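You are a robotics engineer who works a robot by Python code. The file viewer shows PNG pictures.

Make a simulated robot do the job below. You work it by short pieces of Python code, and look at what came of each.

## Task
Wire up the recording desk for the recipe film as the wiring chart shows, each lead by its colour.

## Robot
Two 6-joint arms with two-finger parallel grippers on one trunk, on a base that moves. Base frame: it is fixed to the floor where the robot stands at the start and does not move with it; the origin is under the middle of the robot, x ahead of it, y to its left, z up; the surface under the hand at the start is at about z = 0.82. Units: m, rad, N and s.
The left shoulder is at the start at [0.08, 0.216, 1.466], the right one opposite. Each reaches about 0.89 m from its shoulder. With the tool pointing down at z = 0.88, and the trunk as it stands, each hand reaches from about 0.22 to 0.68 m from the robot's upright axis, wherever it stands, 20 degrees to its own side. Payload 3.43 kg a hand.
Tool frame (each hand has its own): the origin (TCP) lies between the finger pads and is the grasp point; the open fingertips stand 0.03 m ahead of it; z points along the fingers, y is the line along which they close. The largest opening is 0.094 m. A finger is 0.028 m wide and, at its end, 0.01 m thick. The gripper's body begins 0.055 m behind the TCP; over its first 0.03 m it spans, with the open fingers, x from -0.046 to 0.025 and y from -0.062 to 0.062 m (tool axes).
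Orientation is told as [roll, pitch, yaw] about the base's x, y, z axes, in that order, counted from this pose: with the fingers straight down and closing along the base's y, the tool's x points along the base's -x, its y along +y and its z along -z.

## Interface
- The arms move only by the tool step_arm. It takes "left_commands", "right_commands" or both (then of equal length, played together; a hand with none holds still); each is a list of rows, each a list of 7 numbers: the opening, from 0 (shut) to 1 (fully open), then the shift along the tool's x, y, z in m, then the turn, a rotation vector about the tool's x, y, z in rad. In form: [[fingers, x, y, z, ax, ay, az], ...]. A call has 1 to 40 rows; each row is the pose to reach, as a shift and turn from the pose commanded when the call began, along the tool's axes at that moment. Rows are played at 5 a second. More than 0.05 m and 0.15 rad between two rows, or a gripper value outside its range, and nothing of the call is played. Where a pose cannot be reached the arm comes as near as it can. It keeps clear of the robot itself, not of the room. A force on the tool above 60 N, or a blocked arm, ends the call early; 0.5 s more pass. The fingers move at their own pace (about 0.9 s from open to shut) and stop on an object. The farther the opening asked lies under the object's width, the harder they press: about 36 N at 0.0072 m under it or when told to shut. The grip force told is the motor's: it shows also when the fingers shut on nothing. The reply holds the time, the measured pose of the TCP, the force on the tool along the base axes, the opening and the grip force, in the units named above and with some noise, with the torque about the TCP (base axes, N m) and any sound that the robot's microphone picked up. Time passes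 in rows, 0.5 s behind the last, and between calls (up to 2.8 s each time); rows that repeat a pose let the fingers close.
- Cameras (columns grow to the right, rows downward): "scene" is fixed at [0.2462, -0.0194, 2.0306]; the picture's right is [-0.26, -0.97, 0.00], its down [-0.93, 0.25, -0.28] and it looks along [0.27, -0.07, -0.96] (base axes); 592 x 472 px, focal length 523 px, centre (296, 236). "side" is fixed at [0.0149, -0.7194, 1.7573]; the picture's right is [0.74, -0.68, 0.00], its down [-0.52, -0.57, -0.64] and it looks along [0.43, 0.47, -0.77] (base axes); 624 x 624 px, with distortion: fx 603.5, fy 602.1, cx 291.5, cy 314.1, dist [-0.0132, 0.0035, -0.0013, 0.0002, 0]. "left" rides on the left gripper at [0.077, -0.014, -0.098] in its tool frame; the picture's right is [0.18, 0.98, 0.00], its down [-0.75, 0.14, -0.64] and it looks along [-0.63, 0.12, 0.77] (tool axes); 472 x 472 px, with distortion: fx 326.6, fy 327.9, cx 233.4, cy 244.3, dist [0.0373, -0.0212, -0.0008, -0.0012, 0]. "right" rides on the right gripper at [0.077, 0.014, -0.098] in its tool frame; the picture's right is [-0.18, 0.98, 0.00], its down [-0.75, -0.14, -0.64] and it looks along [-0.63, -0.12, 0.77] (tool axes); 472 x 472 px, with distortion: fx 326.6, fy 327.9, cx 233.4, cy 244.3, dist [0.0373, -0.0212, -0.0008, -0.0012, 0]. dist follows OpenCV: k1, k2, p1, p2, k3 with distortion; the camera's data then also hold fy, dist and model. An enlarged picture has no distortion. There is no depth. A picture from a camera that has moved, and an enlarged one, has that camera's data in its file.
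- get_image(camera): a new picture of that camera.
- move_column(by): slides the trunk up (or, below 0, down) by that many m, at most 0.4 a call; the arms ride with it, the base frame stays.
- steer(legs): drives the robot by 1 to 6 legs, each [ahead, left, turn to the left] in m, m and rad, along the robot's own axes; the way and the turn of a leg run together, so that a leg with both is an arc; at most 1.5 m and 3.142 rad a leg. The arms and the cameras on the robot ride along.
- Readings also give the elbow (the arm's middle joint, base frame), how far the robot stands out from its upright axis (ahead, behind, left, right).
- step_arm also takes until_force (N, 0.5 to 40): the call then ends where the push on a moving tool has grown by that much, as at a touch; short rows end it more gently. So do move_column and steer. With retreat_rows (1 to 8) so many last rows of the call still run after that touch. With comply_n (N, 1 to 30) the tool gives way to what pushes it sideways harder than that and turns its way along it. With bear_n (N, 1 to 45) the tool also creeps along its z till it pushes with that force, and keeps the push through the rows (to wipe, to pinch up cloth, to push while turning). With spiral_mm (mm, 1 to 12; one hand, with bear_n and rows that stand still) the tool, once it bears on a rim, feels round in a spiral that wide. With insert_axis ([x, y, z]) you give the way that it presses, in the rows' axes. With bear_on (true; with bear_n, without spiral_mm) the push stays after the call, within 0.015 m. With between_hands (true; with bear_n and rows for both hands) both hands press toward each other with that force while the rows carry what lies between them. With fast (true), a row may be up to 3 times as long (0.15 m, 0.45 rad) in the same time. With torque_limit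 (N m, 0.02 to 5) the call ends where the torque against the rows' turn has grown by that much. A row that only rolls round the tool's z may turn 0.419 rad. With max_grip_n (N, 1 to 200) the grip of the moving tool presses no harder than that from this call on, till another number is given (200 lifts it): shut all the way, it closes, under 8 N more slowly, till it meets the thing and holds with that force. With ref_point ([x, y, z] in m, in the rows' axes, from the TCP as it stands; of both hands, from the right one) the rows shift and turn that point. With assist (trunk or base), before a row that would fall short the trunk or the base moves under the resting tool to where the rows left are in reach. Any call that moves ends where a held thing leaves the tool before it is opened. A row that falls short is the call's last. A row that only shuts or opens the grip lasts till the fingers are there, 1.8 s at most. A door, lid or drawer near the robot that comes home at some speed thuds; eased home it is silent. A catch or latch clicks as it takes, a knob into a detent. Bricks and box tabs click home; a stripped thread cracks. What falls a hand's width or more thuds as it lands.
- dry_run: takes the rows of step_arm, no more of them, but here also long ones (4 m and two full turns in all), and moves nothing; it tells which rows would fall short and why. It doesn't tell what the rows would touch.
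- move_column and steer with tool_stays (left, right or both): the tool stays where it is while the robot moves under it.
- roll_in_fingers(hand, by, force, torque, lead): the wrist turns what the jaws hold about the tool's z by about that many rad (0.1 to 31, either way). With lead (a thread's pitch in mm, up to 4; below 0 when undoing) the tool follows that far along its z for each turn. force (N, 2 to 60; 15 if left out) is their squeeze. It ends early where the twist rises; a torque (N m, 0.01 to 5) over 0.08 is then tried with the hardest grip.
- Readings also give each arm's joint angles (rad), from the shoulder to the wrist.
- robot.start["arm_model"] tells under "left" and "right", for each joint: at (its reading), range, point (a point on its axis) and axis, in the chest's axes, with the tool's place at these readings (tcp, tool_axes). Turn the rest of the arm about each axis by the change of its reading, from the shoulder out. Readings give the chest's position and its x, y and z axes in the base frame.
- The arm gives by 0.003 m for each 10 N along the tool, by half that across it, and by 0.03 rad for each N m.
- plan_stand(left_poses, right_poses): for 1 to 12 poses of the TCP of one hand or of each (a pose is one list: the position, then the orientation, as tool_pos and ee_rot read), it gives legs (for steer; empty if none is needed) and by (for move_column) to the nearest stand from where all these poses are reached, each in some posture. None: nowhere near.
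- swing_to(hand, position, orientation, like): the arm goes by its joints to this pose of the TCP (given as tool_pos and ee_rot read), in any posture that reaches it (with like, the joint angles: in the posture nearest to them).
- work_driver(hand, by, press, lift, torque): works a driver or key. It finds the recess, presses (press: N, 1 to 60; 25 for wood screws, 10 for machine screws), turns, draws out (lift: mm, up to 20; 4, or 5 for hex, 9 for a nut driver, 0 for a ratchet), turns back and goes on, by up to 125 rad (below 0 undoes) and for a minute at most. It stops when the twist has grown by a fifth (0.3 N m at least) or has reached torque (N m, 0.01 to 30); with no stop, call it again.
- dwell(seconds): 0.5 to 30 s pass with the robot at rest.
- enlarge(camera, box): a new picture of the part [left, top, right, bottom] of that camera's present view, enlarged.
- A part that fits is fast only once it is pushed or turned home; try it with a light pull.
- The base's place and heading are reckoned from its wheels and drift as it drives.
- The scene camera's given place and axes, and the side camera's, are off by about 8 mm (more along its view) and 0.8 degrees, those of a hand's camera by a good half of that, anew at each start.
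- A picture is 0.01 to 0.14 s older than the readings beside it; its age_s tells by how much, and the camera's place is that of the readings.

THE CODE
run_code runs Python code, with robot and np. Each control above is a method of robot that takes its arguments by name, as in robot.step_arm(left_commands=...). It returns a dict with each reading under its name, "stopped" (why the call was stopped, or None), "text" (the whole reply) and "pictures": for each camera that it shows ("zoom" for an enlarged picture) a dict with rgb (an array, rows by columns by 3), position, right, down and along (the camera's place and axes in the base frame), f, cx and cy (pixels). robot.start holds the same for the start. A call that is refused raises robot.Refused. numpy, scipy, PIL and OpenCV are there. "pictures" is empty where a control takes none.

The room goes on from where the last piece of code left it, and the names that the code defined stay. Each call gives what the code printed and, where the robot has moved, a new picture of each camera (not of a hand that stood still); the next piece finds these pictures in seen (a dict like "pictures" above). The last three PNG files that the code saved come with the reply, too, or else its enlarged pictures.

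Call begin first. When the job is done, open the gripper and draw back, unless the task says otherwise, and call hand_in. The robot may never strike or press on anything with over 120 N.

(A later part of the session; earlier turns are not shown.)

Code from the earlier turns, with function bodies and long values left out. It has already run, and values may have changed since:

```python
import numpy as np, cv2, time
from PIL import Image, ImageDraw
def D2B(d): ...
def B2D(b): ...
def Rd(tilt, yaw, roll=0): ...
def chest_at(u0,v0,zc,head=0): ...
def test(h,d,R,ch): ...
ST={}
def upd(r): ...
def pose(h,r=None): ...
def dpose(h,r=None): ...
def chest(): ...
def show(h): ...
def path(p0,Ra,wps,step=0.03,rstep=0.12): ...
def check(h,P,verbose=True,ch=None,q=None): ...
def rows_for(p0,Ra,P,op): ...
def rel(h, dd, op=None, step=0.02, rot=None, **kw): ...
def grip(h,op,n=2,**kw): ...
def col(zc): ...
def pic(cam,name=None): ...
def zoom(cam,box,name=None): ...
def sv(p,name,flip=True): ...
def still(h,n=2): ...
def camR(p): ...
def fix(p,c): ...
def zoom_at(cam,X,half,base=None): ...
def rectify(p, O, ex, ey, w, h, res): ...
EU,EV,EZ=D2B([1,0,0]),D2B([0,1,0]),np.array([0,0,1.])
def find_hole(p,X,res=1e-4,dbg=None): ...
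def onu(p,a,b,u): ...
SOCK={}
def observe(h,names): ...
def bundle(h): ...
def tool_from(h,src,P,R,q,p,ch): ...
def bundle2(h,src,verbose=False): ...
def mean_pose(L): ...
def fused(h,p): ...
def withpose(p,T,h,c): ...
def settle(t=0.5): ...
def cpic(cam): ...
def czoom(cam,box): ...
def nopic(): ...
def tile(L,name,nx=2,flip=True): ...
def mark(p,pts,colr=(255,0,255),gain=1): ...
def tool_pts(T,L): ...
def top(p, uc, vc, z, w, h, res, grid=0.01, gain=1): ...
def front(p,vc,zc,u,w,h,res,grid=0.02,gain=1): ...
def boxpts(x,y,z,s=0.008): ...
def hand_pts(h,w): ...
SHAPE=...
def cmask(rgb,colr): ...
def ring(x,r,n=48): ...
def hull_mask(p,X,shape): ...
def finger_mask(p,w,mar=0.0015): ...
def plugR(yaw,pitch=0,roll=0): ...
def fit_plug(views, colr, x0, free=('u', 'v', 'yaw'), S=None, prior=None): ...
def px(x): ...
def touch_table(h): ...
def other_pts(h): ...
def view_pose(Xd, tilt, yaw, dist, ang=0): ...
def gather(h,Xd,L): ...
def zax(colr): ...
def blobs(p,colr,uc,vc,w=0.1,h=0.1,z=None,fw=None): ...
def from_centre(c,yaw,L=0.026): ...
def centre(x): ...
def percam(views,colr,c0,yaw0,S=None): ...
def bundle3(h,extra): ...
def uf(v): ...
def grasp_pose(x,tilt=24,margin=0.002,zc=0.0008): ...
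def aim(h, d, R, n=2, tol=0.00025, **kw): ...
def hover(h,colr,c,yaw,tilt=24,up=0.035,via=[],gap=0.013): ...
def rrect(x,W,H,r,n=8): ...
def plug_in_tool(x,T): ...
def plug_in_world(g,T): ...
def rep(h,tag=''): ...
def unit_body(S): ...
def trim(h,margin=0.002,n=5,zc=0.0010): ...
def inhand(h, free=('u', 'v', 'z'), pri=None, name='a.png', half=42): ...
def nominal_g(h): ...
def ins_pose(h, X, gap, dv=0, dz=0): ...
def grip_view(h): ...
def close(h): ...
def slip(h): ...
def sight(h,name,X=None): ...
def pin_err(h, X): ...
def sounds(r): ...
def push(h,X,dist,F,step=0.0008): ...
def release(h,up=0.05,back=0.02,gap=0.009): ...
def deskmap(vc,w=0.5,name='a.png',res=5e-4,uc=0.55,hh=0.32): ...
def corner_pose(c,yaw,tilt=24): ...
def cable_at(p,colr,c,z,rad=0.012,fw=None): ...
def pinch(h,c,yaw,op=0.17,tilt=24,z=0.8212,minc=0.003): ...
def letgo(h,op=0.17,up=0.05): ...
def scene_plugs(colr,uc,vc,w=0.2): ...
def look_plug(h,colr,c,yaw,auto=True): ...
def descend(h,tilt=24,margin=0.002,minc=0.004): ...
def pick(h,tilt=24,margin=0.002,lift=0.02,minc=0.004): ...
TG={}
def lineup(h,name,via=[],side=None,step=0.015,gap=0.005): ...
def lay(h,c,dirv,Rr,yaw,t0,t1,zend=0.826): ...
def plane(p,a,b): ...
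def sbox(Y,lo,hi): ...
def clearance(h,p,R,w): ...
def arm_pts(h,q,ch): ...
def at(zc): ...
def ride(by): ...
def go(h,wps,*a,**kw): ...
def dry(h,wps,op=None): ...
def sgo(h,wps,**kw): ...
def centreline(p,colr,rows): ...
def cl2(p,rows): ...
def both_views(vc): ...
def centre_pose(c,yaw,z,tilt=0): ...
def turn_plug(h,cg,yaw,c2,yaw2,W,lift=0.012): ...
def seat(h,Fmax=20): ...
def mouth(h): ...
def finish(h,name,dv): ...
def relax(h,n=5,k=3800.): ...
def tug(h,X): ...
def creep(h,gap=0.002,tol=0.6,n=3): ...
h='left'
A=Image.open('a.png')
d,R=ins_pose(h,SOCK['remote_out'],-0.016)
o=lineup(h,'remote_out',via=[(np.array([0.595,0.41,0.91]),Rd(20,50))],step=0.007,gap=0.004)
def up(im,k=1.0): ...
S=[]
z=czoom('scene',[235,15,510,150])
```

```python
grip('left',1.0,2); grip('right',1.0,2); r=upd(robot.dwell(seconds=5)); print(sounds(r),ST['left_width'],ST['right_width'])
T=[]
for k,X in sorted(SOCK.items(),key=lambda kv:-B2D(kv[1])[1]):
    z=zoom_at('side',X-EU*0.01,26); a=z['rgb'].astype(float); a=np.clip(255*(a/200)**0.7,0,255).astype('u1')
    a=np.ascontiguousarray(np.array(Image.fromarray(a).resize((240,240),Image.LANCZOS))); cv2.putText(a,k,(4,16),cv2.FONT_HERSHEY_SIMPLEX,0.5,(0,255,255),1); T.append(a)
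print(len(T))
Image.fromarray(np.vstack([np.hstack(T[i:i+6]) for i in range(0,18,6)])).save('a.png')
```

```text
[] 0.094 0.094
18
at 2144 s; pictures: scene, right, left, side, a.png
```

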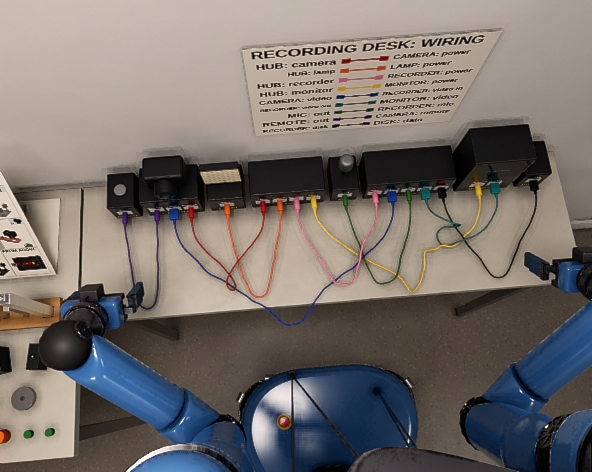

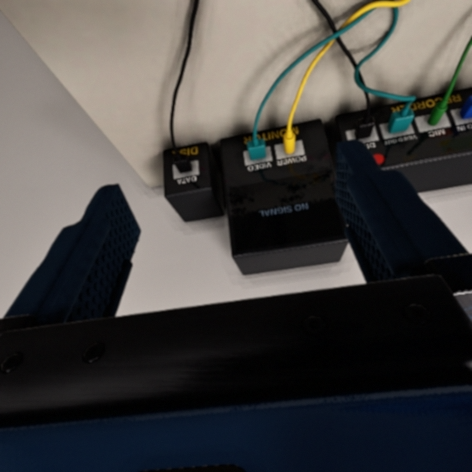

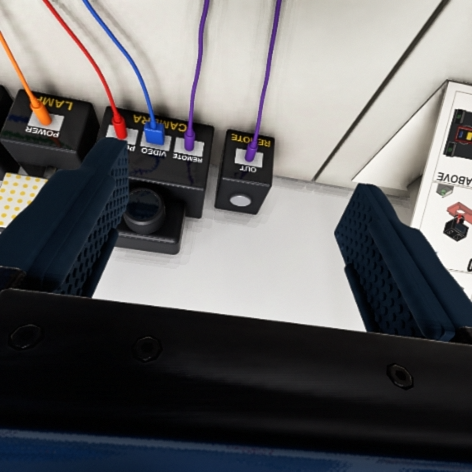

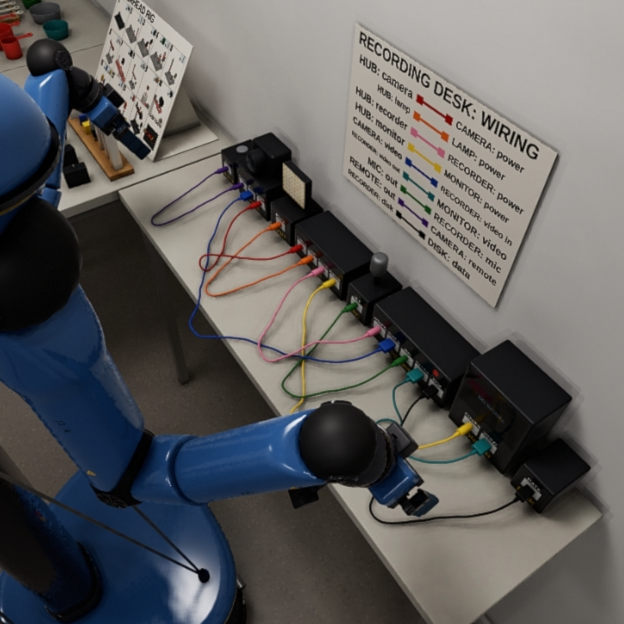

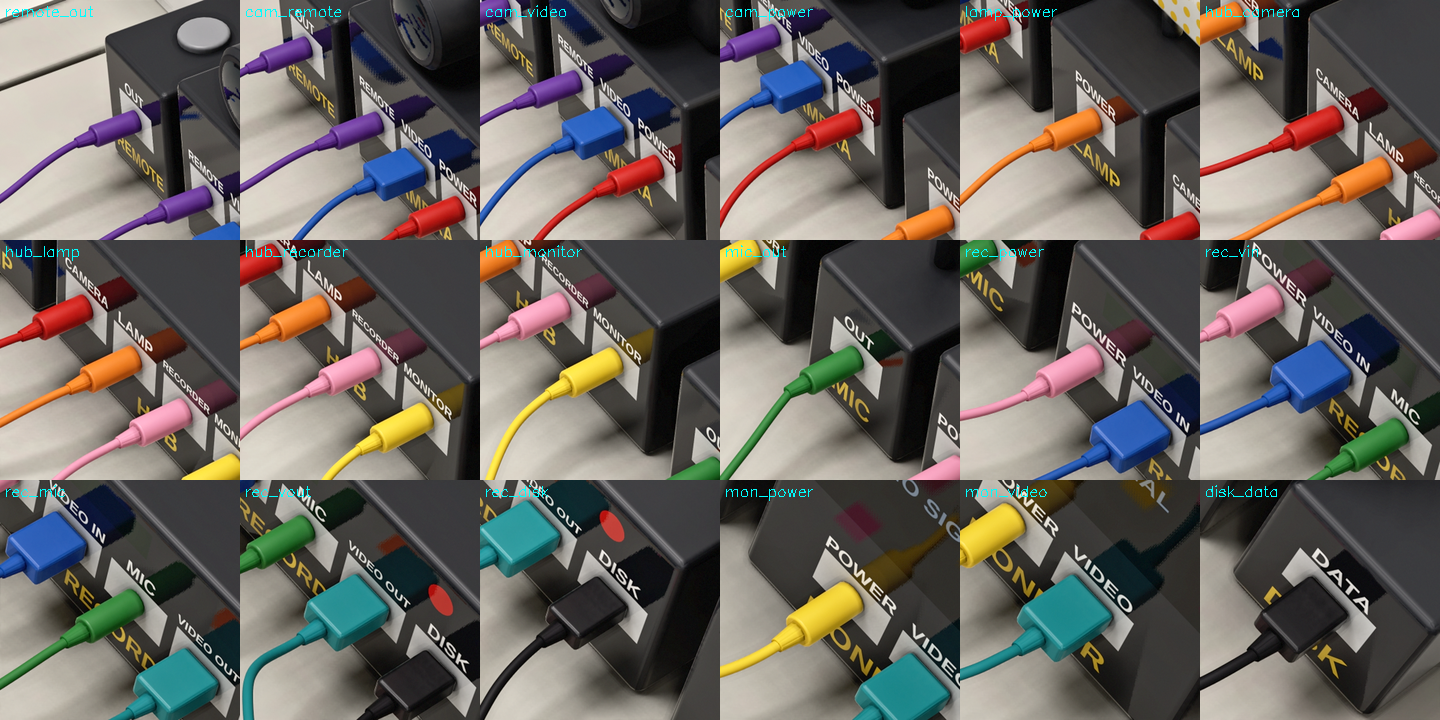

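Request:
hand_in()

```text
Handed in.
```

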